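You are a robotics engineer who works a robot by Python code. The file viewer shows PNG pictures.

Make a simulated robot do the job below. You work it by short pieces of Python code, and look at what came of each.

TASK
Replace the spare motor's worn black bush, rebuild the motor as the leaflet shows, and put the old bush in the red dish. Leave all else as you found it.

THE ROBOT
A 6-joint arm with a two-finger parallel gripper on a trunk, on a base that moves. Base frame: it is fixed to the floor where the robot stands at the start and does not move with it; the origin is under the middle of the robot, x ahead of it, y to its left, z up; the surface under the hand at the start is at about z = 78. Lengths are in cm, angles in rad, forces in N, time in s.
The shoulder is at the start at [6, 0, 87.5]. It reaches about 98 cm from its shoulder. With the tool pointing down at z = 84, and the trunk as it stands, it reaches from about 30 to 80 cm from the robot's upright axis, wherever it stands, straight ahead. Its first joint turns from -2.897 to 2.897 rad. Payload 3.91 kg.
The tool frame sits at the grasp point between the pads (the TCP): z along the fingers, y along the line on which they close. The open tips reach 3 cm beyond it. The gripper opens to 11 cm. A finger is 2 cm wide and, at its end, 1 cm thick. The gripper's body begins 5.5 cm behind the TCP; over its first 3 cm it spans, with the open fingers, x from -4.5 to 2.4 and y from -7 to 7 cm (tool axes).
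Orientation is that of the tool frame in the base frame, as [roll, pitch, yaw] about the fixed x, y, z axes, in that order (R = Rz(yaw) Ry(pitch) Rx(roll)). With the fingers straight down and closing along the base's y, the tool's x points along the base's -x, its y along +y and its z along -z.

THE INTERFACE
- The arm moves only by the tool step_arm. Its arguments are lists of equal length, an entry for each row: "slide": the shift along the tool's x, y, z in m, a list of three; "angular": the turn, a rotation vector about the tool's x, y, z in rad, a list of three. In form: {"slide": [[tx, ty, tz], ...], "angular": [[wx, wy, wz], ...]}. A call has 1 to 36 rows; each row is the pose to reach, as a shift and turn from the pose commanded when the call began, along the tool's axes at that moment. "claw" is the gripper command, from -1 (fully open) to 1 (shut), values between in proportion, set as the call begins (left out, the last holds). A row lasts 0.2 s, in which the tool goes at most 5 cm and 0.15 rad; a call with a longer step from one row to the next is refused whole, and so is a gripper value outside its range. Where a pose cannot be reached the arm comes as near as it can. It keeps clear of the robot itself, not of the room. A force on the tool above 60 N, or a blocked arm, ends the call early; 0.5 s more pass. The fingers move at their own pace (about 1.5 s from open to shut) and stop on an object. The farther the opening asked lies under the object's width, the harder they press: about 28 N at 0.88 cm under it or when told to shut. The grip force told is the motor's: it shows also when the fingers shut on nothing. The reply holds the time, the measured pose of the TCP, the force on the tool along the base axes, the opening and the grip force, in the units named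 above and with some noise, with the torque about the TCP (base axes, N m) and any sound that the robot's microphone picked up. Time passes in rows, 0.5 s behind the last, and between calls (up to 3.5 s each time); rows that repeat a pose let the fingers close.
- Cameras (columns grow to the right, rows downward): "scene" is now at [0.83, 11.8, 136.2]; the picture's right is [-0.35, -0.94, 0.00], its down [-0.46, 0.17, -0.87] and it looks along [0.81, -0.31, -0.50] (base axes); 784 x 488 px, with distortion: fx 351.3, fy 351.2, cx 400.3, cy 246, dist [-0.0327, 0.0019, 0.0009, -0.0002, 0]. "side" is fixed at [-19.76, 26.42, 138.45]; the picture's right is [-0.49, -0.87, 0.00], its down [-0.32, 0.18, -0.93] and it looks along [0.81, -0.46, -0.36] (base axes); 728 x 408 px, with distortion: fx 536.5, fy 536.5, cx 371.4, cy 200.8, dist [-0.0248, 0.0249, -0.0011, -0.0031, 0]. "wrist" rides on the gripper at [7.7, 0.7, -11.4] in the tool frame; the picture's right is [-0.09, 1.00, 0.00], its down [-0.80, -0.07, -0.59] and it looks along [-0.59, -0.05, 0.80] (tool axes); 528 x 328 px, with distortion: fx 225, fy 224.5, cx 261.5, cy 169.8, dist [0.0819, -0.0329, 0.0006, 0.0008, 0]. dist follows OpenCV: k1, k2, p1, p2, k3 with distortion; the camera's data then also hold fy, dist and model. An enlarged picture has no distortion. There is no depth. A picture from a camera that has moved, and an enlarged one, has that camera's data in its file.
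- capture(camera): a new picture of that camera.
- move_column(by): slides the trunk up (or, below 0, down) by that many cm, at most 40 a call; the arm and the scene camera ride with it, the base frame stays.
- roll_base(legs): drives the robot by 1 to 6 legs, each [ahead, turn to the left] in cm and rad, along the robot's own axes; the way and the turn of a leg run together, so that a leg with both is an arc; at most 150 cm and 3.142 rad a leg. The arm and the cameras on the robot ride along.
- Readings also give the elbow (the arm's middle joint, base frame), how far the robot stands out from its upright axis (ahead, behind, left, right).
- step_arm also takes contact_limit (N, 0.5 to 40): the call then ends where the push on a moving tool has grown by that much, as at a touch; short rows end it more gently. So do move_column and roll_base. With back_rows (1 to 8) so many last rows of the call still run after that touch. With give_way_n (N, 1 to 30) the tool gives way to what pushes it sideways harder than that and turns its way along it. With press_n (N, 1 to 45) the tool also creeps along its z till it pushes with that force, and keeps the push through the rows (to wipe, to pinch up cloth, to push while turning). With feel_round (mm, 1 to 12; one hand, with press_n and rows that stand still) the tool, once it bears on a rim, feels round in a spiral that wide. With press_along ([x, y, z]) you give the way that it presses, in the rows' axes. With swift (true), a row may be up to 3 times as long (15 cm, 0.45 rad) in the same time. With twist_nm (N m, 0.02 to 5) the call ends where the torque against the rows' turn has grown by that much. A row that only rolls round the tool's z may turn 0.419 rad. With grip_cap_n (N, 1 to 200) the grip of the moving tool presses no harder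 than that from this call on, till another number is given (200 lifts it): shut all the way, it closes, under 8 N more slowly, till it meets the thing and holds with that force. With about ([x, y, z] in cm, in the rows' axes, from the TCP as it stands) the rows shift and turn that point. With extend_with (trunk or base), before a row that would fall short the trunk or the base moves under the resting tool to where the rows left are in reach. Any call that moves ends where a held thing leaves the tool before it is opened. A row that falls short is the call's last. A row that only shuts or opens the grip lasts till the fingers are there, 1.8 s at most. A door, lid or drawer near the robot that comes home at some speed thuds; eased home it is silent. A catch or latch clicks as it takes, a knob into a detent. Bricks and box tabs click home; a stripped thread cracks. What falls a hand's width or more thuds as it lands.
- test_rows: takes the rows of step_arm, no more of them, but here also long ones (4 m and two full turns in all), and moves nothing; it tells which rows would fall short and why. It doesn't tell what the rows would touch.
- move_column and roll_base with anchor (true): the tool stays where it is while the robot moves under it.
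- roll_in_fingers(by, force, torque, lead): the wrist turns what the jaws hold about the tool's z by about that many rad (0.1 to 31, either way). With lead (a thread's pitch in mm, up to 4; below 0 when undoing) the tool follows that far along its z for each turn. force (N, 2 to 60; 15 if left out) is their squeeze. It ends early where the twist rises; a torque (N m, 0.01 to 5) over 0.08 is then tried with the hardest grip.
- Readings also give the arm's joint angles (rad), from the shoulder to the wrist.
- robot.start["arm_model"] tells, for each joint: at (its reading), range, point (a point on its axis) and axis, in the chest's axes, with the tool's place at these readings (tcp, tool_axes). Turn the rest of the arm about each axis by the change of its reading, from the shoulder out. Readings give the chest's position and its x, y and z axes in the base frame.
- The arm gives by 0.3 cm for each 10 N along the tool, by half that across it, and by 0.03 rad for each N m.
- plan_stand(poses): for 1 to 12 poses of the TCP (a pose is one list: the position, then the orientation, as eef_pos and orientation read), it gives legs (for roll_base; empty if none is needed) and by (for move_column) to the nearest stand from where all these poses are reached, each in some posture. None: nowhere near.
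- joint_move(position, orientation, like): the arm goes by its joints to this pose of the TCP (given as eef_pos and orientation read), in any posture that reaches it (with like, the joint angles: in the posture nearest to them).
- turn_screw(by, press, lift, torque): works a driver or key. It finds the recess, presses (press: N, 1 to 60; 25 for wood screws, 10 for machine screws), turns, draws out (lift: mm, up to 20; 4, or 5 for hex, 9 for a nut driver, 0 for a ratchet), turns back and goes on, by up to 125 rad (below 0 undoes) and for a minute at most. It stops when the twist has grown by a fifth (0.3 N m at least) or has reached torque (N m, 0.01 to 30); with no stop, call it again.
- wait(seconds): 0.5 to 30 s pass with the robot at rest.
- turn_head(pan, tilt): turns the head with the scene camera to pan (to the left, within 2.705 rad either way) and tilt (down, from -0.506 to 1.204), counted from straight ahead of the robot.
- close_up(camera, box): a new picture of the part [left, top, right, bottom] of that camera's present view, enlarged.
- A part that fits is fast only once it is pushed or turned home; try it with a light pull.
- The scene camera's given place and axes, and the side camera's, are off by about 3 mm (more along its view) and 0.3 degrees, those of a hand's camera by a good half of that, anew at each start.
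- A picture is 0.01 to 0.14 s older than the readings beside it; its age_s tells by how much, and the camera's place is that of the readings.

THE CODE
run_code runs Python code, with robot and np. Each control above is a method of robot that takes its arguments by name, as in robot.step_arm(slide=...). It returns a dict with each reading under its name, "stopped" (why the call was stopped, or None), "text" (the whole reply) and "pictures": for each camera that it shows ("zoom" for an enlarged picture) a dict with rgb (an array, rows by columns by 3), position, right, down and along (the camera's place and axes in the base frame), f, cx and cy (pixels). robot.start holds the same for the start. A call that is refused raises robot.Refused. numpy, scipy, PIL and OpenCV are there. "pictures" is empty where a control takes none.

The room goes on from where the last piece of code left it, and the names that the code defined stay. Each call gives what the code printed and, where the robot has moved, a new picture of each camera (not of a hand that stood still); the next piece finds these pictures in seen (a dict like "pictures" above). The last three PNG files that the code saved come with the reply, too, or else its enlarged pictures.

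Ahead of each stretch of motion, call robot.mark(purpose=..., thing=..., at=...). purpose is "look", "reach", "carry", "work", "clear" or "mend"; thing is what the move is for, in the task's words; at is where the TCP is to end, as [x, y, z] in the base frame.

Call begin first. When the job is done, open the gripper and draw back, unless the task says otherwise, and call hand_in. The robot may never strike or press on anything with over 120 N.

Request:
begin()

```text
The code runs in /workdir/runs/start0.
time_s: 0.0
eef_pos: [40.61, -13.78, 100.28]
orientation: [-3.141, 0.0, -3.141]
force: [0.0, 0.6, 0.8]
moment: [-0.01, -0.02, -0.01]
grip_width: 11.02
grip_force: 0.0
joint angles: [0.379, -0.075, 0.0, 1.934, 0.0, 1.285, -0.379]
elbow: [6.74, -0.6, 127.89]
trunk travel left (down, up): [-30.0, 31.0]
robot x, y, heading: [0.04, -0.01, -0.002]
stands out: [45.7, 26.0, 26.3, 26.3]
chest position: [-0.04, -0.02, 87.32]
chest axes: [[1.0, 0.0, 0.0], [0.0, 1.0, 0.0], [0.0, 0.0, 1.0]]
head pan, tilt: [-0.36, 0.518]
at 0 s; pictures: scene, wrist, side
```

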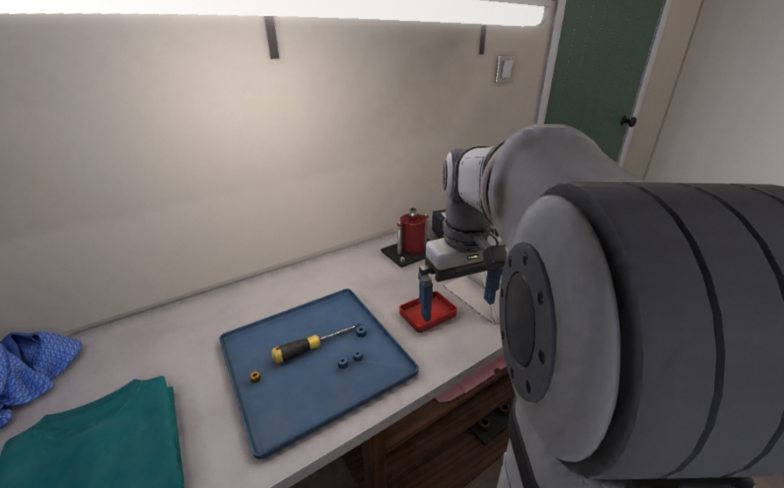

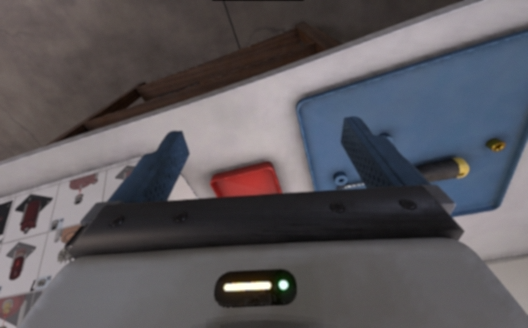

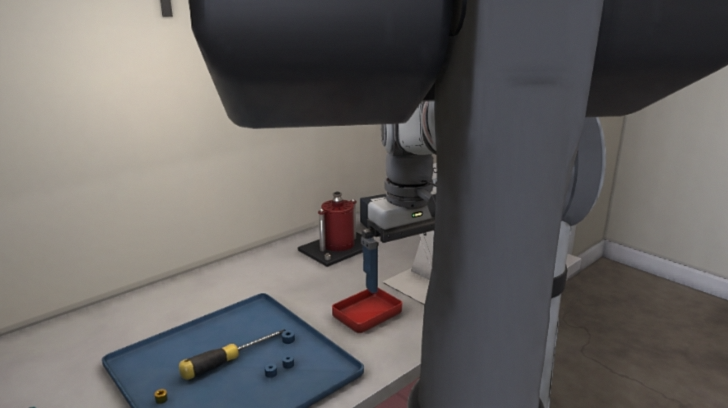

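```python
print(robot.start.keys())
print(robot.start['arm_model'])
for k,v in robot.start['pictures'].items():
    print(k,{a:b for a,b in v.items() if a!='rgb'})
r=robot.close_up(camera='scene',box=[370,190,470,280])
r=robot.close_up(camera='side',box=[285,180,385,280])
r=robot.close_up(camera='scene',box=[220,280,420,460])
```

```text
dict_keys(['stopped', 'text', 'time_s', 'eef_pos', 'orientation', 'force', 'moment', 'grip_width', 'grip_force', 'joint angles', 'elbow', 'trunk travel left (down, up)', 'robot x, y, heading', 'stands out', 'chest position', 'chest axes', 'head pan, tilt', 'pictures', 'arm_model'])
{'at': [0.37909, -0.07557, 0.0, 1.93295, 0.0, 1.28404, -0.37909], 'range': [[-2.86234, 2.86234], [-1.46608, 2.05949], [0.0, 0.0], [0.03491, 2.56563], [-2.86234, 2.86234], [-2.00713, 2.00713], [-3.00197, 3.00197]], 'point': [[6.0, 0.0, -15.98], [6.0, 0.0, 0.02], [5.15, 0.33, 11.98], [6.69, -0.28, 40.19], [18.23, -4.88, 40.47], [40.65, -13.81, 33.35], [40.65, -13.81, 26.35]], 'axis': [[0.0, 0.0, -1.0], [0.3701, 0.929, 0.0], [0.0, 0.0, 0.0], [0.3701, 0.929, 0.0], [0.8911, -0.355, -0.2827], [0.3701, 0.929, 0.0], [0.0001, -0.0001, -1.0]], 'slides': [False, False, False, False, False, False, False], 'tcp': [40.66, -13.81, 12.85], 'tool_axes': [[-1.0, 0.0, -0.0001], [0.0, 1.0, -0.0001], [0.0001, -0.0001, -1.0]]}
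scene {'position': array([  0.83,  11.8 , 136.2 ]), 'right': array([-0.3525, -0.9358,  0.    ]), 'down': array([-0.464 ,  0.1747, -0.8685]), 'along': array([ 0.8127, -0.3061, -0.4958]), 'f': 351.3, 'cx': 400.3, 'cy': 246.0, 'fy': 351.2, 'dist': array([-0.0327,  0.0019,  0.0009, -0.0002,  0.    ]), 'model': 'radial', 'age_s': 0.111}
wrist {'position': array([ 32.96, -13.1 , 111.64]), 'right': array([0.0872, 0.9962, 0.0015]), 'down': array([ 0.8009, -0.071 ,  0.5946]), 'along': array([ 0.5925, -0.0506, -0.804 ]), 'f': 225.0, 'cx': 261.5, 'cy': 169.8, 'fy': 224.5, 'dist': array([ 0.0819, -0.0329,  0.0006,  0.0008,  0.    ]), 'model': 'radial', 'age_s': 0.108}
side {'position': array([-19.76,  26.42, 138.45]), 'right': array([-0.4915, -0.8709,  0.    ]), 'down': array([-0.3156,  0.1781, -0.9321]), 'along': array([ 0.8117, -0.4581, -0.3623]), 'f': 536.5, 'cx': 371.4, 'cy': 200.8, 'fy': 536.5, 'dist': array([-0.0248,  0.0249, -0.0011, -0.0031,  0.    ]), 'model': 'radial', 'age_s': 0.117}
at 0 s; pictures: 002_zoom.png, 003_zoom.png, 004_zoom.png
```

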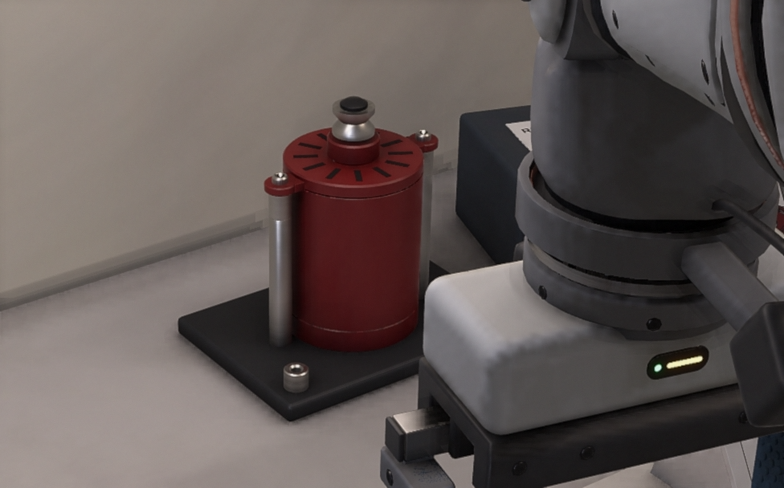

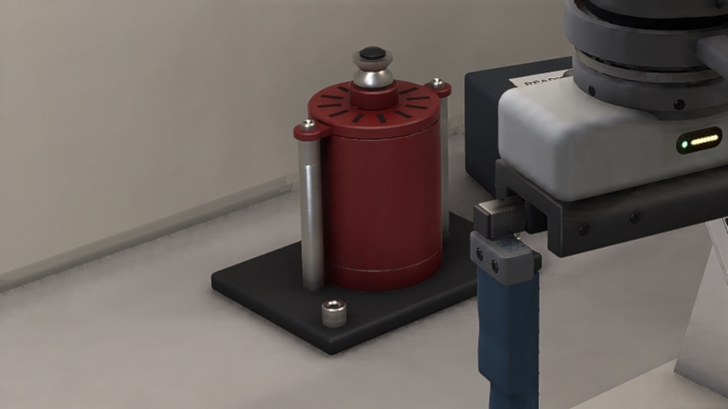

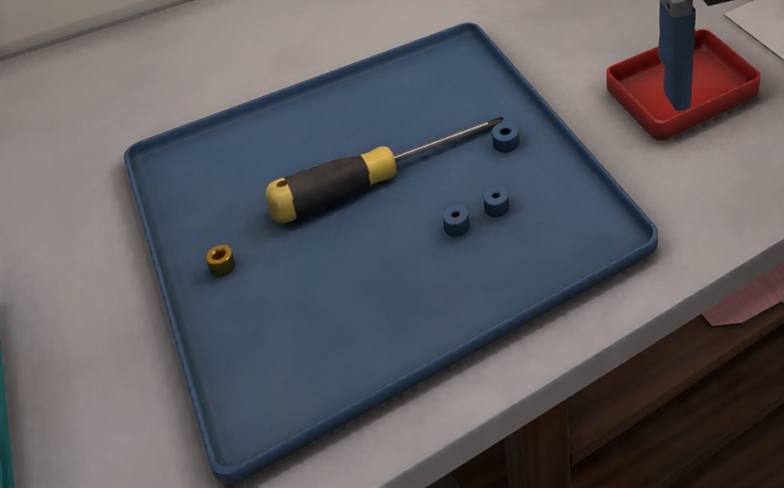

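```python
r=robot.close_up(camera='wrist',box=[0,140,160,328])
r=robot.close_up(camera='side',box=[370,180,620,340])
r=robot.close_up(camera='scene',box=[420,200,540,340])
```

```text
at 0 s; pictures: 005_zoom.png, 006_zoom.png, 007_zoom.png
```

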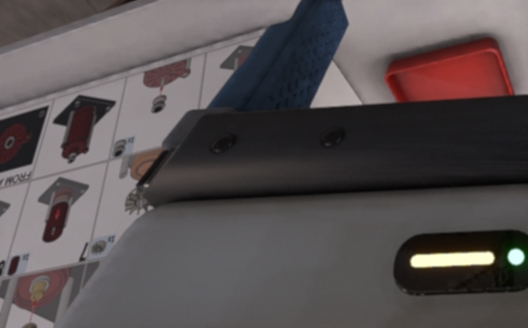

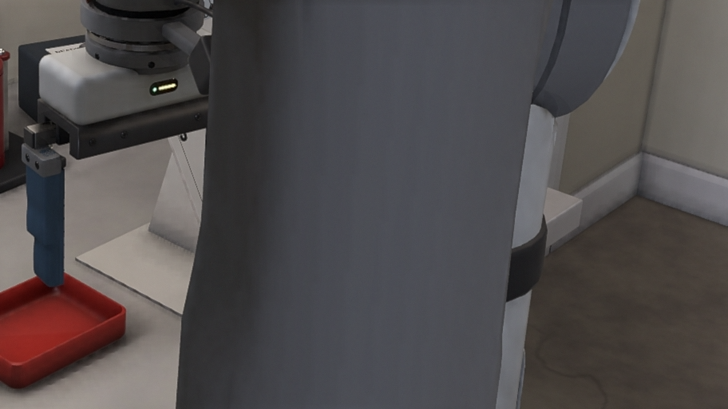

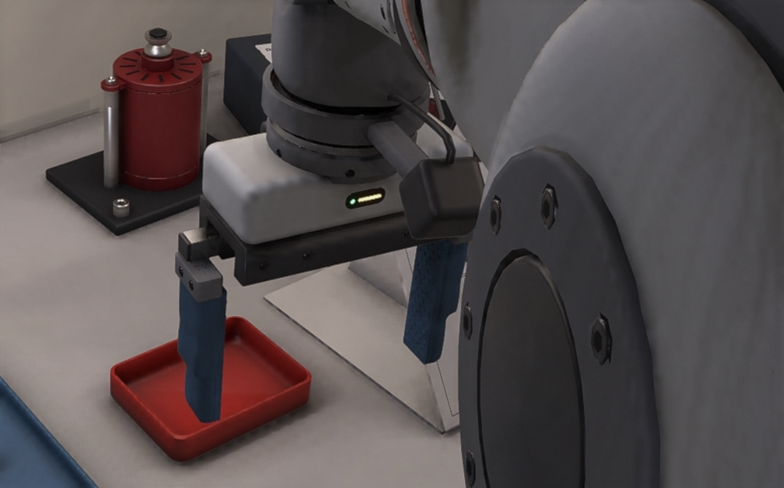

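```python
import cv2
from PIL import Image
from scipy.spatial.transform import Rotation as Rot
np.set_printoptions(precision=3,suppress=True,linewidth=160)
def ray(p,u,v):
    fx=p['f'];fy=p.get('fy',fx)
    if p.get('dist') is not None and np.any(p['dist']):
        K=np.array([[fx,0,p['cx']],[0,fy,p['cy']],[0,0,1]])
        x,y=cv2.undistortPoints(np.array([[[u,v]]],float),K,np.array(p['dist'],float))[0,0]
    else:
        x,y=(u-p['cx'])/fx,(v-p['cy'])/fy
    d=np.array(p['along'])+x*np.array(p['right'])+y*np.array(p['down'])
    return np.array(p['position'],float),d/np.linalg.norm(d)
def onz(p,u,v,z):
    o,d=ray(p,u,v); return o+d*(z-o[2])/d[2]
def proj(p,X):
    X=np.atleast_2d(X)-np.array(p['position'])
    c=np.stack([X@p['right'],X@p['down'],X@p['along']],1)
    fx=p['f'];fy=p.get('fy',fx)
    K=np.array([[fx,0,p['cx']],[0,fy,p['cy']],[0,0,1]])
    D=np.array(p['dist'],float) if p.get('dist') is not None else np.zeros(5)
    return cv2.projectPoints(c,np.zeros(3),np.zeros(3),K,D)[0][:,0].squeeze()
def tri(obs):
    A=np.zeros((3,3));b=np.zeros(3);rs=[]
    for p,u,v in obs:
        o,d=ray(p,u,v);M=np.eye(3)-np.outer(d,d);A+=M;b+=M@o;rs.append((o,M))
    X=np.linalg.solve(A,b)
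    return X,[round(float(np.linalg.norm(M@(X-o))),3) for o,M in rs]
def zoom(cam,box):
    return robot.close_up(camera=cam,box=[float(b) for b in box])['pictures']['zoom']
S0=robot.start['pictures']
sc,sd,wr=S0['scene'],S0['side'],S0['wrist']
zs=zoom('scene',[370,190,470,280]); zd=zoom('side',[285,180,385,280])
print({a:b for a,b in zs.items() if a!='rgb'})
for n,a,b in [('top',(353,103),(372,52)),('scrL',(279,177),(309,124)),('scrR',(423,133),(437,81)),('boltfront',(296,369),(334,305)),('basecorner',(291,408),(331,340)),('basecornerL',(179,319),(212,274))]:
    print(n,tri([(zs,*a),(zd,*b)]))
for n,a,b in [('newbush',(255,374),(160,393)),('b1',(342,361),(270,368)),('b2',(358,354),(288,360)),('b3',(361,329),(288,335)),('tip',(360,325),(283,331))]:
    print(n,tri([(sc,*a),(sd,*b)]),onz(sc,*a,79.5))
for n,a in [('dish',(428,312)),('trayFL',(258,457)),('trayFR',(417,372)),('trayBR',(348,290)),('trayBL',(220,337)),('edge1',(290,483)),('edge2',(500,347)),('wall1',(100,327)),('wall2',(380,238)),('easel',(441,287)),('easel2',(497,325))]:
    print(n,onz(sc,*a,78))
```

```text
{'position': array([  0.83,  11.8 , 136.2 ]), 'right': array([-0.352, -0.936,  0.   ]), 'down': array([-0.464,  0.175, -0.869]), 'along': array([ 0.813, -0.306, -0.496]), 'f': 1902.2, 'cx': 284.9, 'cy': 303.9, 'age_s': 0.111}
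top (array([ 91.854, -26.738,  92.74 ]), [0.177, 0.177])
scrL (array([ 90.122, -21.661,  89.733]), [0.218, 0.218])
scrR (array([ 93.926, -32.156,  89.133]), [0.188, 0.188])
boltfront (array([ 86.167, -21.149,  79.651]), [0.15, 0.15])
basecorner (array([ 84.289, -20.088,  78.443]), [0.097, 0.097])
basecornerL (array([ 95.264, -17.11 ,  78.78 ]), [0.151, 0.151])
newbush (array([55.899, 22.158, 79.306]), [0.027, 0.027]) [55.74  22.142 79.5  ]
b1 (array([52.883,  5.035, 79.588]), [0.055, 0.055]) [53.016  5.061 79.5  ]
b2 (array([54.257,  1.32 , 78.877]), [0.042, 0.042]) [53.714  1.461 79.5  ]
b3 (array([61.58 , -1.408, 78.661]), [0.15, 0.15]) [60.846 -1.126 79.5  ]
tip (array([64.222, -1.598, 77.75 ]), [0.102, 0.102]) [62.225 -1.258 79.5  ]
dish [ 62.425 -18.848  78.   ]
trayFL [39.119 22.329 78.   ]
trayFR [46.102 -8.925 78.   ]
trayBR [78.508 -2.132 78.   ]
trayBL [71.208 29.892 78.   ]
edge1 [33.2   17.795 78.   ]
edge2 [ 45.892 -28.932  78.   ]
wall1 [84.925 57.931 78.   ]
wall2 [103.979 -19.5    78.   ]
easel [ 70.762 -26.613  78.   ]
easel2 [ 52.195 -32.39   78.   ]
at 0 s; pictures: 008_zoom.png, 009_zoom.png
```

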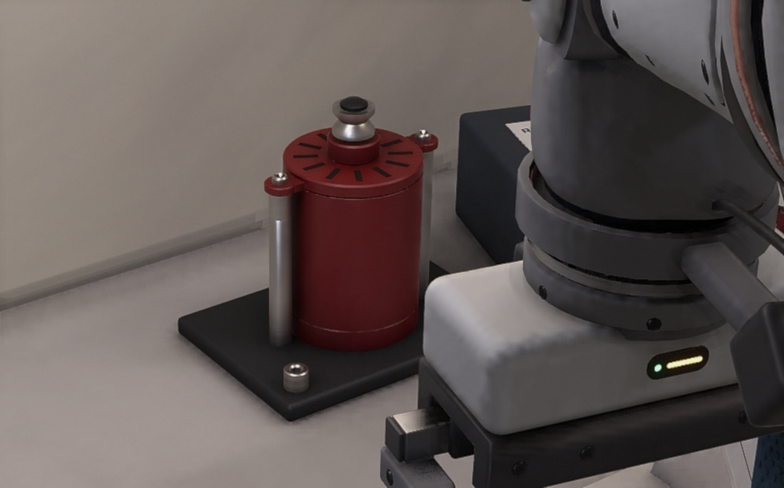

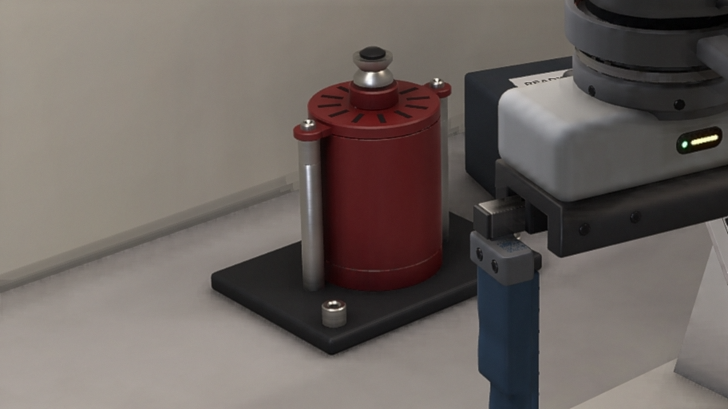

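```python
z1=zoom('scene',[350,330,550,488]); z2=zoom('wrist',[0,0,528,328]); z3=zoom('side',[520,120,728,408])
for u,v in [(0,190),(137,158),(0,300),(60,300),(0,160),(200,103),(400,30),(140,85),(300,25),(335,45),(75,130)]:
    print((u,v),onz(wr,u,v,78),ray(wr,u,v)[1])
```

```text
(0, 190) [ 58.084 -64.823  78.   ] [ 0.377 -0.776 -0.505]
(137, 158) [ 53.244 -36.746  78.   ] [ 0.442 -0.516 -0.734]
(0, 300) [ 99.174 -97.542  78.   ] [ 0.589 -0.751 -0.299]
(60, 300) [100.711 -79.5    78.   ] [ 0.673 -0.66  -0.334]
(0, 160) [ 51.664 -59.749  78.   ] [ 0.309 -0.771 -0.556]
(200, 103) [ 44.406 -23.372  78.   ] [ 0.309 -0.278 -0.909]
(400, 30) [37.746  3.738 78.   ] [ 0.126  0.444 -0.887]
(140, 85) [ 41.236 -31.13   78.   ] [ 0.212 -0.462 -0.861]
(300, 25) [35.943 -8.543 78.   ] [ 0.088  0.134 -0.987]
(335, 45) [38.535 -4.002 78.   ] [ 0.158  0.258 -0.953]
(75, 130) [ 47.271 -44.038  78.   ] [ 0.299 -0.646 -0.702]
at 0 s; pictures: 010_zoom.png, 011_zoom.png, 012_zoom.png
```

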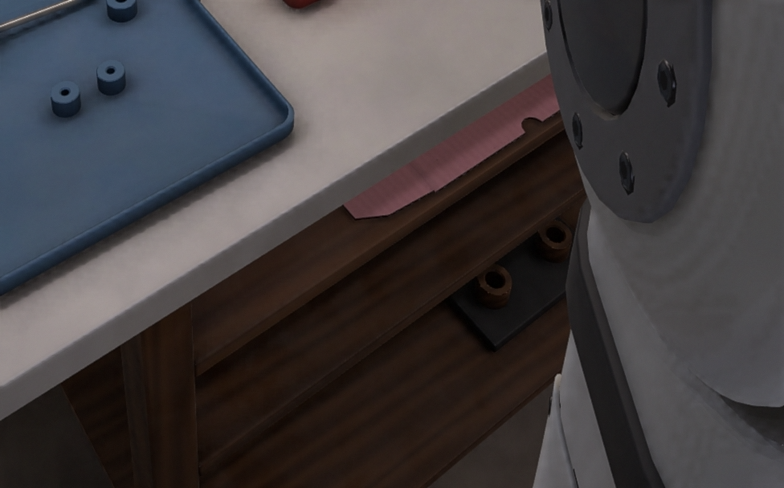

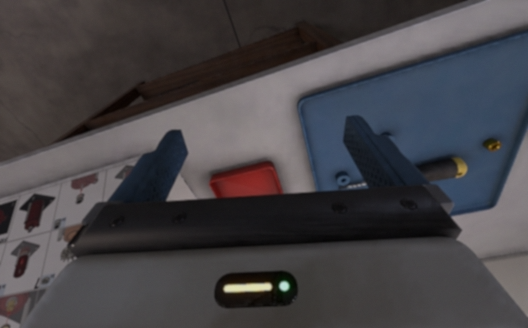

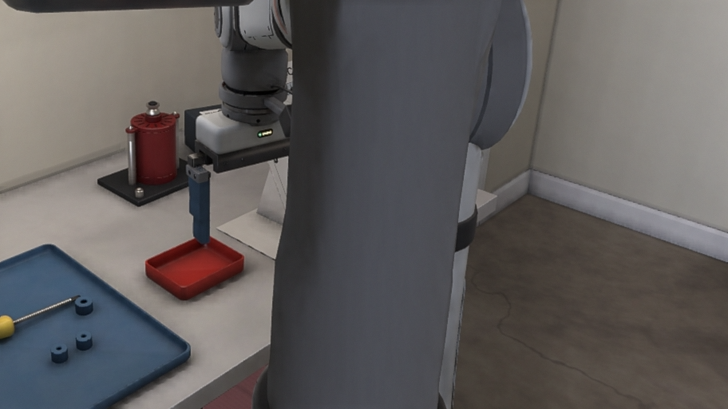

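```python
robot.mark(purpose='reach',thing='stand in front of the spare motor',at=[9,-42,118])
r=robot.move_column(by=18); print(r['text'])
r=robot.roll_base(legs=[[0,-1.03]]); print(r['text'])
r=robot.turn_head(pan=0.35,tilt=0.68); print(r['text'])
```

```text
time_s: 2.8
eef_pos: [40.63, -13.9, 118.25]
orientation: [-3.141, 0.0, -3.141]
force: [0.7, -0.2, 0.1]
moment: [0.01, -0.01, -0.01]
grip_width: 11.02
grip_force: 0.0
joint angles: [0.379, -0.075, 0.0, 1.932, 0.0, 1.285, -0.379]
elbow: [6.8, -0.38, 145.54]
trunk travel left (down, up): [-48.0, 13.0]
robot x, y, heading: [0.04, -0.01, -0.002]
stands out: [45.7, 26.0, 26.3, 26.3]
chest position: [-0.03, 0.05, 105.49]
chest axes: [[1.0, 0.0, 0.0], [0.0, 1.0, 0.0], [0.0, 0.0, 1.0]]
head pan, tilt: [-0.36, 0.518]
time_s: 6.0
eef_pos: [10.23, -41.78, 118.34]
orientation: [-3.14, 0.0, 2.117]
force: [0.3, 0.3, 0.0]
moment: [0.03, -0.03, 0.01]
grip_width: 11.02
grip_force: 0.1
joint angles: [0.379, -0.077, 0.0, 1.93, -0.002, 1.285, -0.379]
elbow: [4.03, -5.52, 145.53]
trunk travel left (down, up): [-47.9, 13.1]
robot x, y, heading: [0.95, 0.28, -1.025]
stands out: [45.8, 26.0, 26.3, 26.3]
chest position: [0.88, 0.2, 105.32]
chest axes: [[0.5199, -0.8542, -0.0003], [0.8542, 0.5199, 0.0004], [-0.0002, -0.0004, 1.0]]
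head pan, tilt: [-0.36, 0.518]
time_s: 7.5
eef_pos: [10.2, -41.74, 118.36]
orientation: [-3.14, 0.0, 2.117]
force: [-0.1, -0.9, -0.7]
moment: [-0.01, 0.01, -0.02]
grip_width: 11.02
grip_force: 0.0
joint angles: [0.379, -0.077, 0.0, 1.93, -0.002, 1.285, -0.379]
elbow: [4.03, -5.52, 145.53]
trunk travel left (down, up): [-47.9, 13.1]
robot x, y, heading: [0.94, 0.29, -1.025]
stands out: [45.7, 26.0, 26.9, 26.3]
chest position: [0.9, 0.25, 105.32]
chest axes: [[0.519, -0.8548, -0.0001], [0.8548, 0.519, 0.0], [0.0001, -0.0001, 1.0]]
head pan, tilt: [0.349, 0.682]
at 7 s; pictures: scene, wrist, side
```

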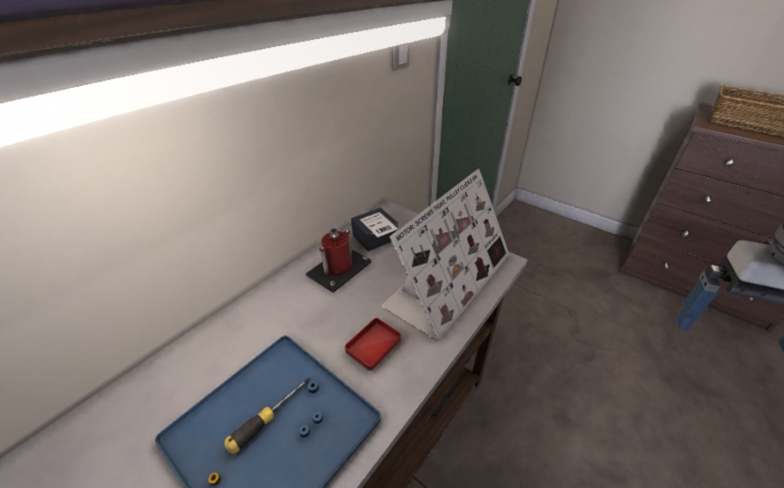

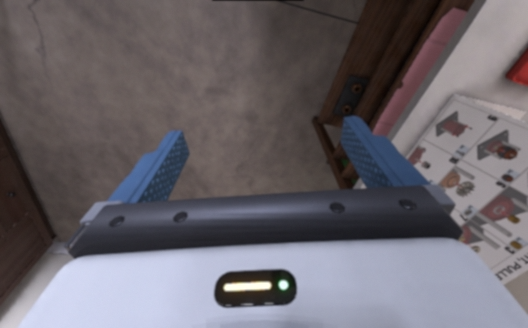

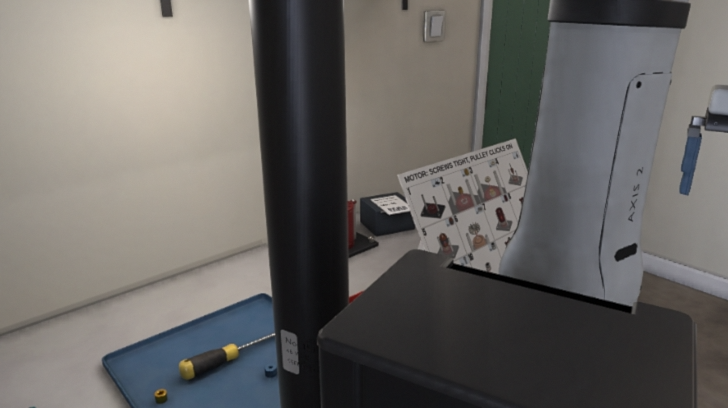

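```python
sc1=seen['scene']; sd1=seen['side']; wr1=seen['wrist']
print({a:b for a,b in sc1.items() if a!='rgb'})
# leaflet corners
TL,e=tri([(sc1,390,237),(sd1,397,175)]);print(TL,e)
TR,e=tri([(sc1,478,169),(sd1,516,139)]);print(TR,e)
BL=onz(sc1,438,338,78.2);BR=onz(sc1,508,254,78.2);print(BL,BR)
def rectify(cam,base,P0,U,V,W,H,nx=2,ny=3):
    out=np.zeros((H,W,3),np.uint8)
    for i in range(nx):
        for j in range(ny):
            xs=np.arange(i*W//nx,(i+1)*W//nx);ys=np.arange(j*H//ny,(j+1)*H//ny)
            gx,gy=np.meshgrid(xs,ys)
            X=P0+gx.reshape(-1,1)/W*U+gy.reshape(-1,1)/H*V
            uv=proj(base,X[::37]); lo=uv.min(0)-3;hi=uv.max(0)+3
            z=zoom(cam,[*lo,*hi]); m=proj(z,X).reshape(len(ys),len(xs),2).astype(np.float32)
            out[ys[0]:ys[-1]+1,xs[0]:xs[-1]+1]=cv2.remap(z['rgb'],m[...,0],m[...,1],cv2.INTER_CUBIC)
    return out
im=rectify('scene',sc1,TL,TR-TL,BL-TL,1600,1280,3,3)
Image.fromarray(im).save('leaf.png')
Image.fromarray(zoom('scene',[345,200,405,255])['rgb']).save('box.png')
Image.fromarray(zoom('side',[395,135,535,235])['rgb']).save('leafside.png')
```

```text
{'position': array([ 16.41,   9.17, 152.68]), 'right': array([-0.625, -0.78 ,  0.   ]), 'down': array([-0.492,  0.394, -0.776]), 'along': array([ 0.606, -0.485, -0.63 ]), 'f': 351.3, 'cx': 400.3, 'cy': 246.0, 'fy': 351.2, 'dist': array([-0.033,  0.002,  0.001, -0.   ,  0.   ]), 'model': 'radial', 'age_s': 0.114}
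[ 67.076 -28.471 104.138] [0.036, 0.036]
[ 77.974 -70.918 103.576] [0.247, 0.247]
[ 53.011 -32.457  78.2  ] [ 62.701 -73.222  78.2  ]
at 7 s; pictures: leaf.png, box.png, leafside.png
```

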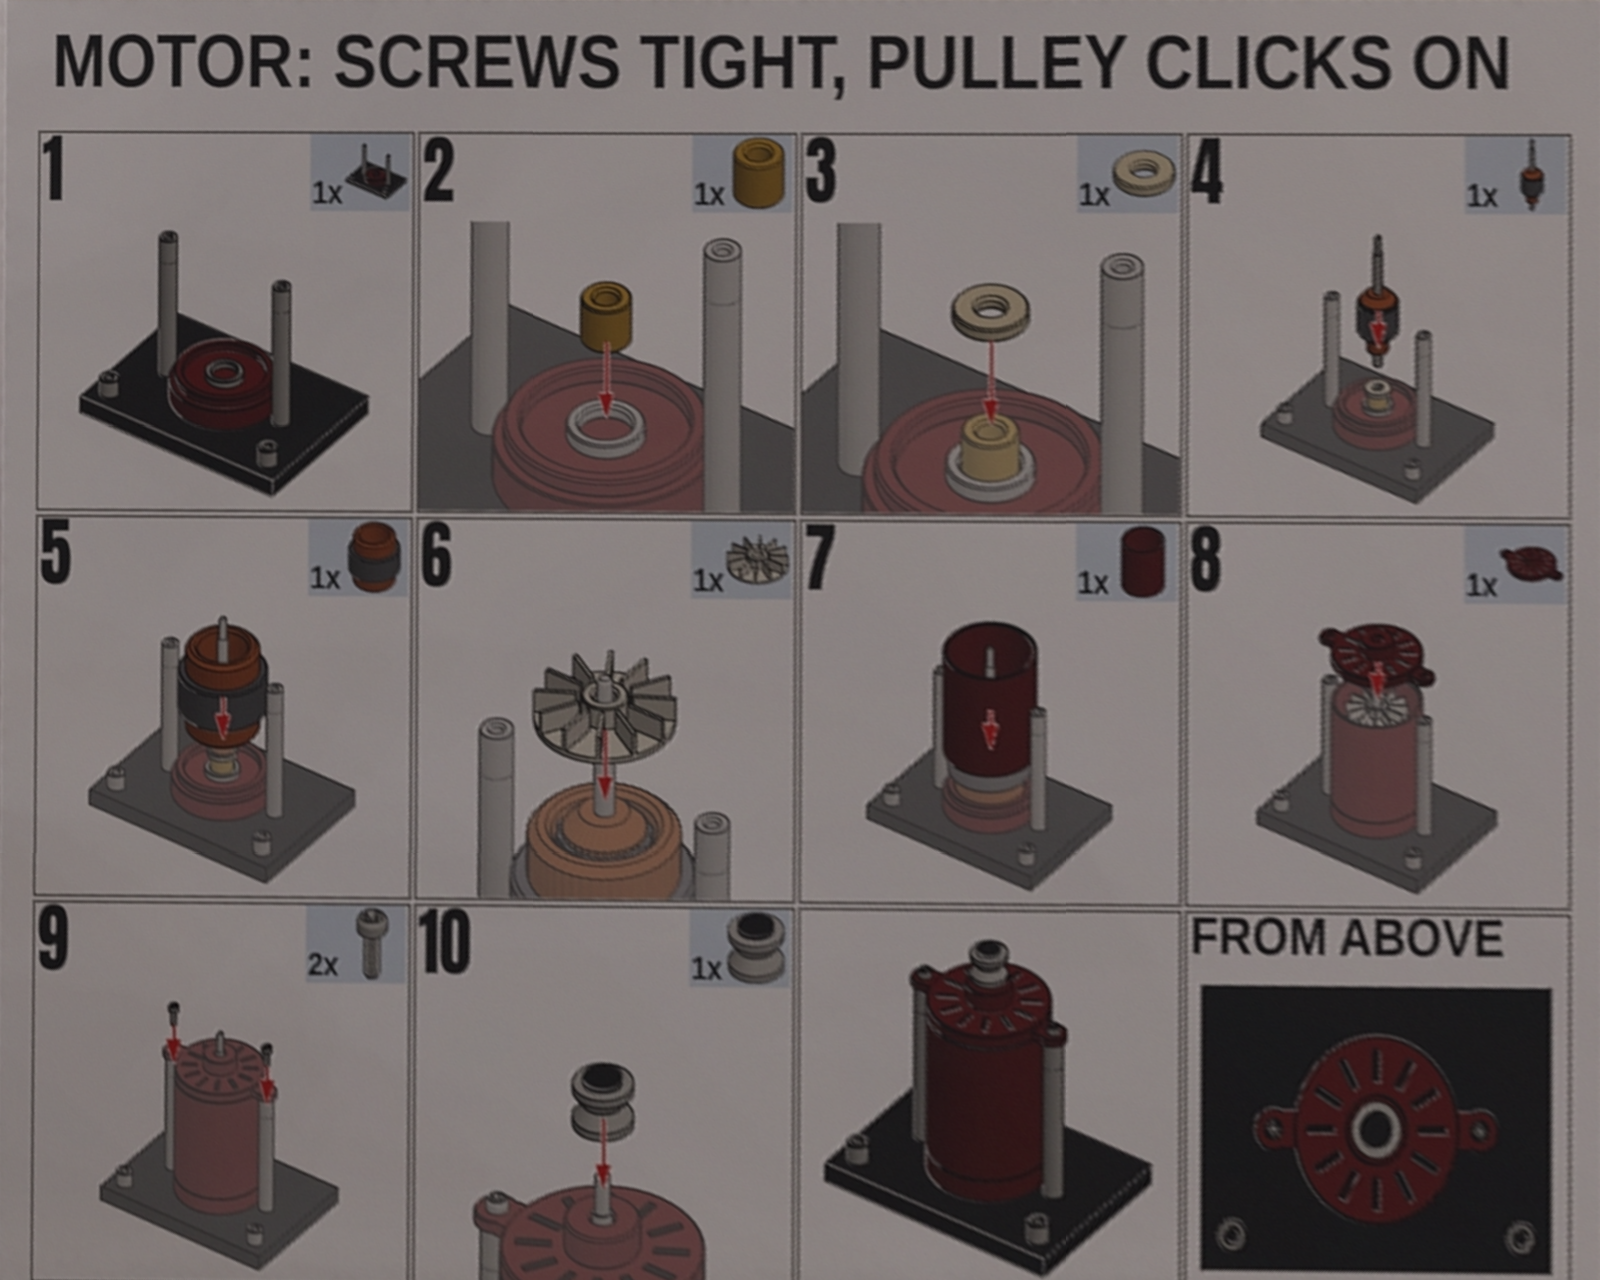

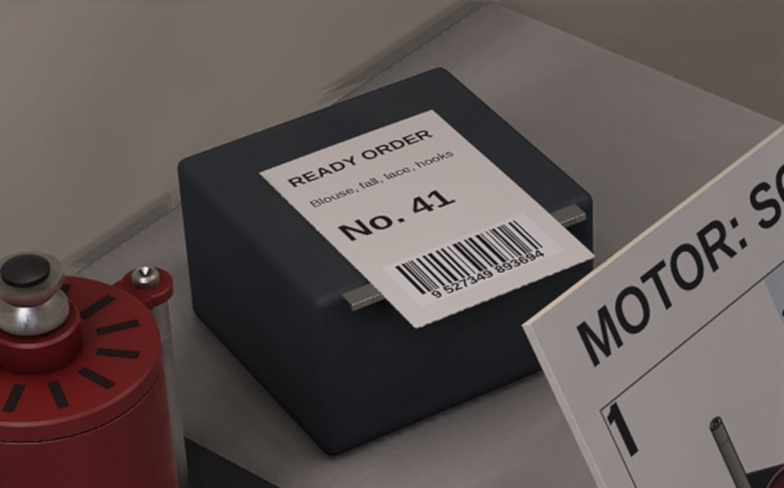

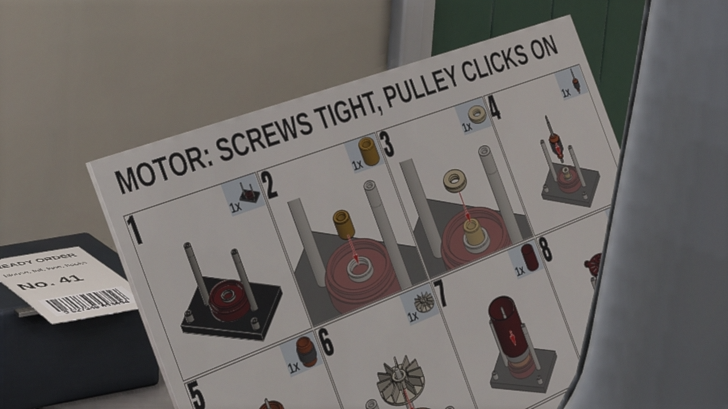

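```python
U=TR-TL;V=BL-TL
def bright(im,g=1.6): return np.clip(im.astype(float)*g,0,255).astype(np.uint8)
im=rectify('scene',sc1,TL+V*0.1,U,V*0.31,2000,470,5,1)
im2=rectify('scene',sc1,TL+V*0.4,U,V*0.31,2000,470,5,1)
im3=rectify('scene',sc1,TL+V*0.7,U,V*0.38,2000,560,5,1)
Image.fromarray(bright(np.vstack([im,im2,im3]))).save('leaf2.png')
zA=zoom('scene',[215,370,335,460]);Image.fromarray(bright(zA['rgb'],1.3)).save('a.png')
zB=zoom('scene',[295,215,385,300]);Image.fromarray(bright(zB['rgb'],1.3)).save('b.png')
```

```text
at 7 s; pictures: leaf2.png, a.png, b.png
```

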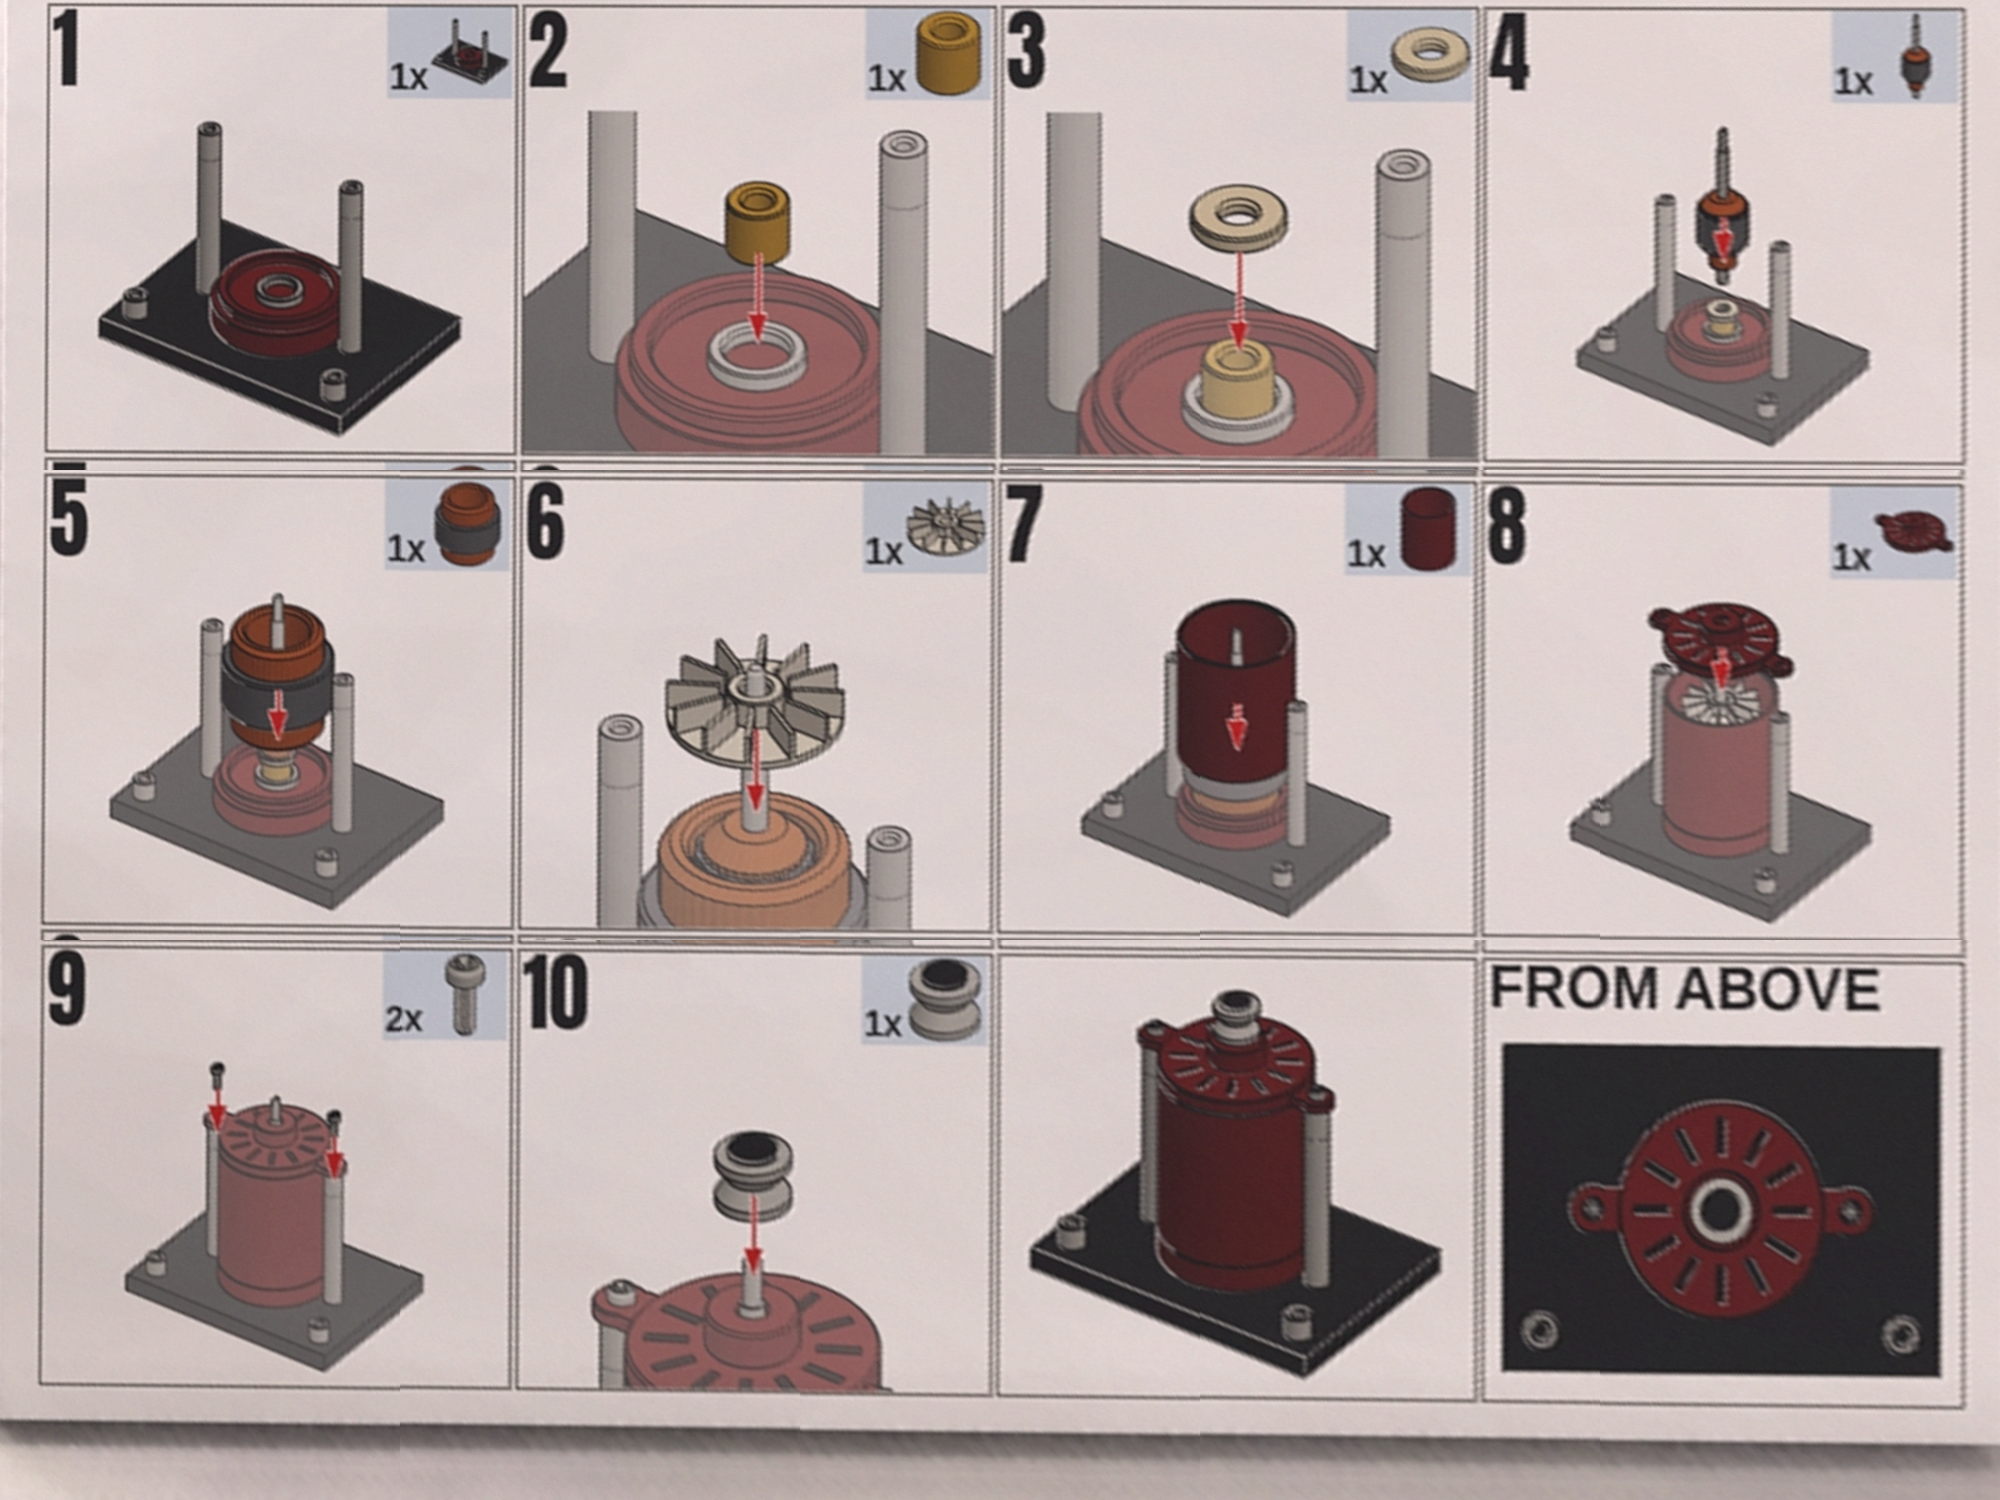

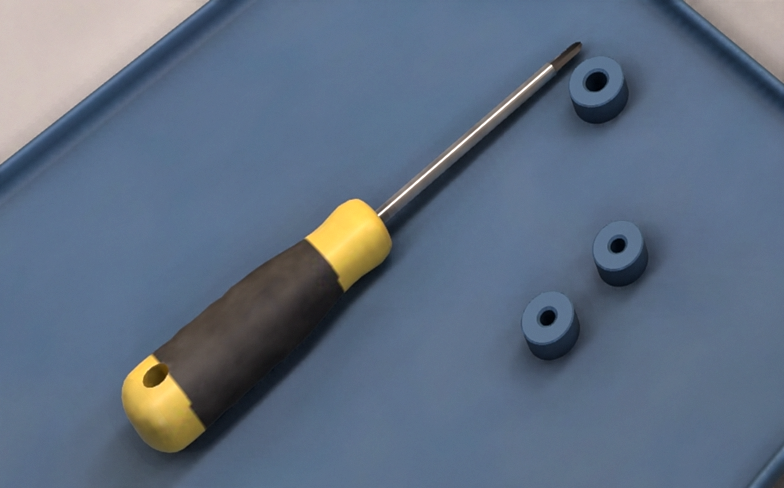

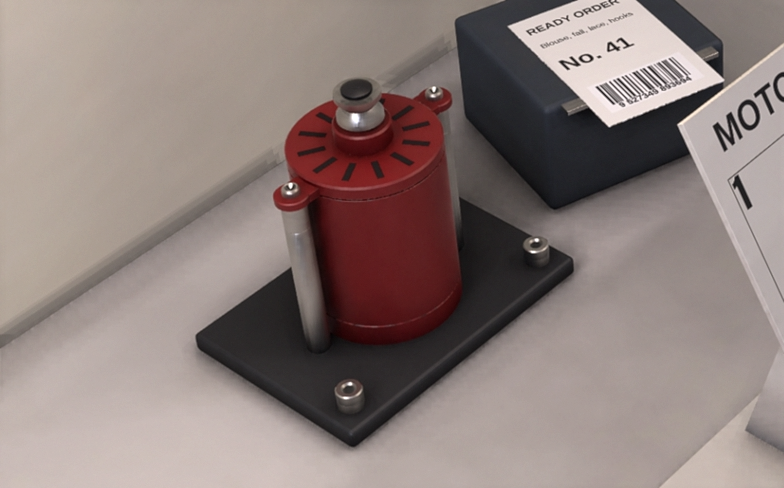

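```python
for n,a,b in [('top',(353,103),(357,89)),('scrL',(279,177),(290,188)),('scrR',(423,133),(434,91)),('boltfront',(296,369),(349,388)),('basecorner',(291,408),(353,435)),('basecornerL',(179,319),(197,337))]:
    print(n,tri([(zs,*a),(zB,*b)]))
print('boltR',onz(zB,537,244,79.8),onz(zB,349,388,79.8))
for p,pts in [(sc,[(290,480),(400,407),(500,346)]),(sc1,[(330,486),(440,356),(526,261)])]:
    print([onz(p,*a,78)[:2] for a in pts])
print('lamp end',tri([(sc,543,14),(sc1,446,25)]))
print('switch',tri([(sc,506,68),(sc1,402,55),(sd1,435,25)]))
print('printer',[onz(zB,*a,78) for a in [(555,208),(467,117)]])
zW=zoom('wrist',[310,60,390,130]);Image.fromarray(bright(zW['rgb'],2.5)).save('a.png')
zC=zoom('scene',[0,0,470,160]);Image.fromarray(zC['rgb']).save('b.png')
zD=zoom('side',[140,375,185,408]);Image.fromarray(bright(zD['rgb'])).save('c.png')
```

```text
top (array([ 90.59 , -26.087,  93.484]), [0.034, 0.034])
scrL (array([ 89.776, -21.383,  90.096]), [0.03, 0.03])
scrR (array([ 91.975, -31.072,  90.257]), [0.011, 0.011])
boltfront (array([ 84.936, -20.564,  80.584]), [0.024, 0.024])
basecorner (array([ 83.106, -19.564,  79.337]), [0.015, 0.015])
basecornerL (array([ 94.211, -16.681,  79.55 ]), [0.012, 0.012])
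boltR [ 88.968 -34.705  79.8  ] [ 85.678 -20.911  79.8  ]
[array([33.651, 17.748]), array([39.735, -2.799]), array([ 46.148, -29.106])]
[array([41.468,  5.73 ]), array([ 48.946, -29.305]), array([ 56.983, -75.174])]
lamp end (array([ 75.895, -50.477, 143.17 ]), [0.019, 0.019])
switch (array([114.585, -70.456, 129.894]), [0.326, 0.219, 0.413])
printer [array([ 92.743, -38.395,  78.   ]), array([103.269, -39.14 ,  78.   ])]
at 7 s; pictures: a.png, b.png, c.png
```

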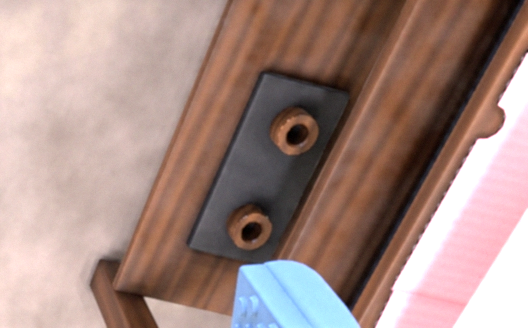

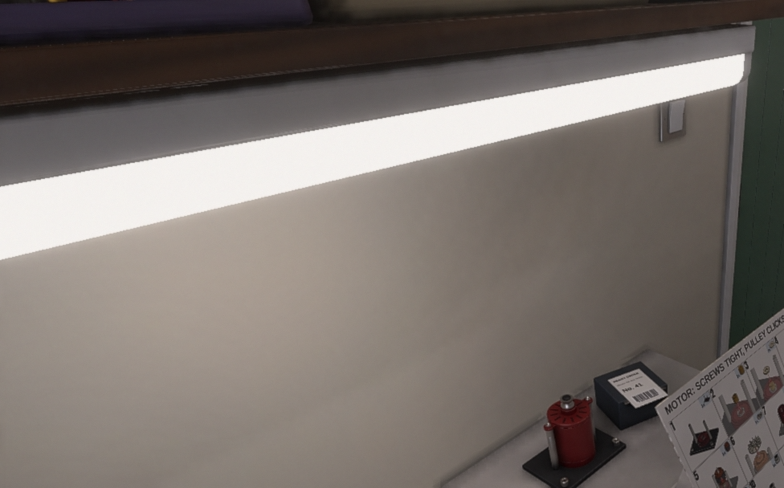

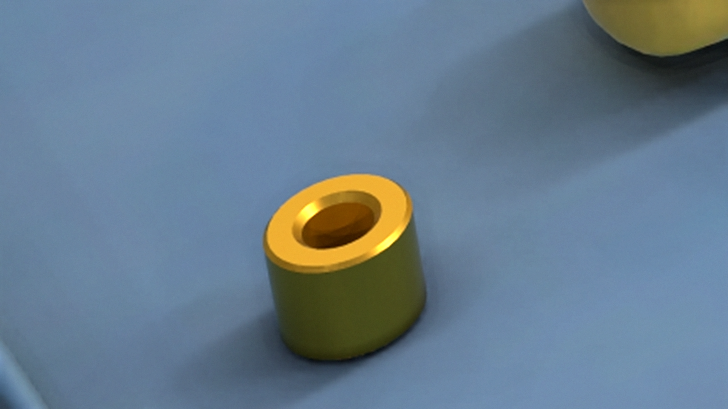

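```python
robot.mark(purpose='look',thing='room for the base beside the bench',at=[10.2,-41.7,118.4])
r=robot.turn_head(pan=0.35,tilt=1.2)
```

```text
at 9 s; pictures: scene, wrist, side
```

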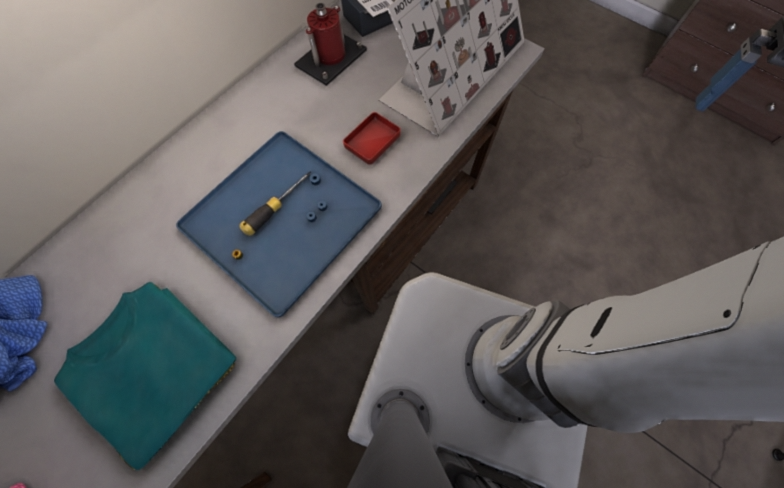

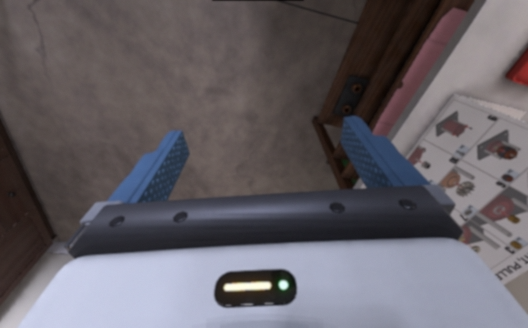

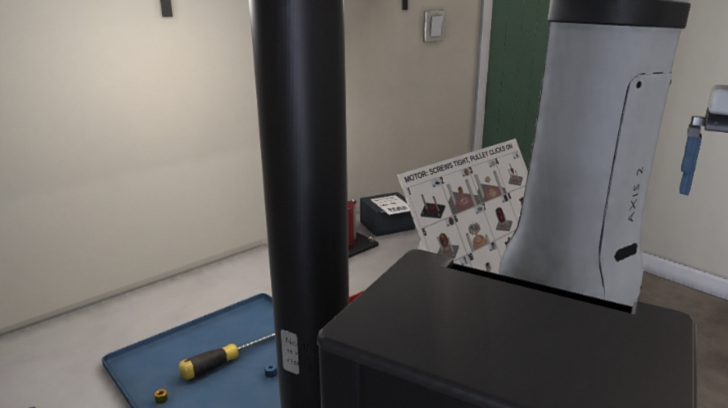

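```python
sc2=seen['scene']; print(sc2['position'])
h=-1.025;B=np.array([0.94,0.29]);Rb=np.array([[np.cos(h),-np.sin(h)],[np.sin(h),np.cos(h)]])
for a in [(405,282),(428,272),(349,435),(587,430)]:
    X=onz(sc2,*a,89.4);print(a,Rb.T@(X[:2]-B))
for loc in [(26,26),(26,0),(0,26),(-26,26),(18,18)]:
    for z in (0,25):
        print(loc,z,proj(sc2,np.r_[B+Rb@np.array(loc),z]))
print('leg',onz(sc2,372,310,0),onz(sc2,475,188,0))
E=[onz(sc2,*a,78) for a in [(172,486),(300,322),(400,207),(541,48)]];print(E)
zE=zoom('scene',[320,230,460,450]);Image.fromarray(bright(zE['rgb'],2)).save('a.png')
zF=zoom('scene',[220,160,340,270]);Image.fromarray(bright(zF['rgb'],1.3)).save('b.png')
print(robot.plan_stand(poses=[[90.6,-26.1,83.5,np.pi,0,np.pi],[90.6,-26.1,107,np.pi,0,np.pi],[56,22,80.5,np.pi,0,np.pi]]))
```

```text
[ 14.09  11.02 148.94]
(405, 282) [13.426 21.684]
(428, 272) [16.538 18.479]
(349, 435) [-12.037  21.542]
(587, 430) [  0.878 -12.486]
(26, 26) 0 [402.827 308.061]
(26, 26) 25 [403.295 294.24 ]
(26, 0) 0 [461.369 329.21 ]
(26, 0) 25 [472.924 319.053]
(0, 26) 0 [380.804 368.438]
(0, 26) 25 [376.936 365.616]
(-26, 26) 0 [356.066 436.092]
(-26, 26) 25 [346.648 447.436]
(18, 18) 0 [414.369 332.573]
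(18, 18) 25 [417.05 323.02]
leg [44.196  2.321  0.   ] [ 60.429 -72.8     0.   ]
[array([25.519, 53.022, 78.   ]), array([35.515, 19.631, 78.   ]), array([ 43.167, -12.182,  78.   ]), array([ 57.916, -75.328,  78.   ])]
{'stopped': None, 'text': 'legs: [[37.5, 0.0], [0.0, -0.262]]\nby: 0.0', 'legs': [[37.5, 0.0], [0.0, -0.262]], 'by': 0.0, 'pictures': {}}
at 9 s; pictures: scene, wrist, side, a.png, b.png
```

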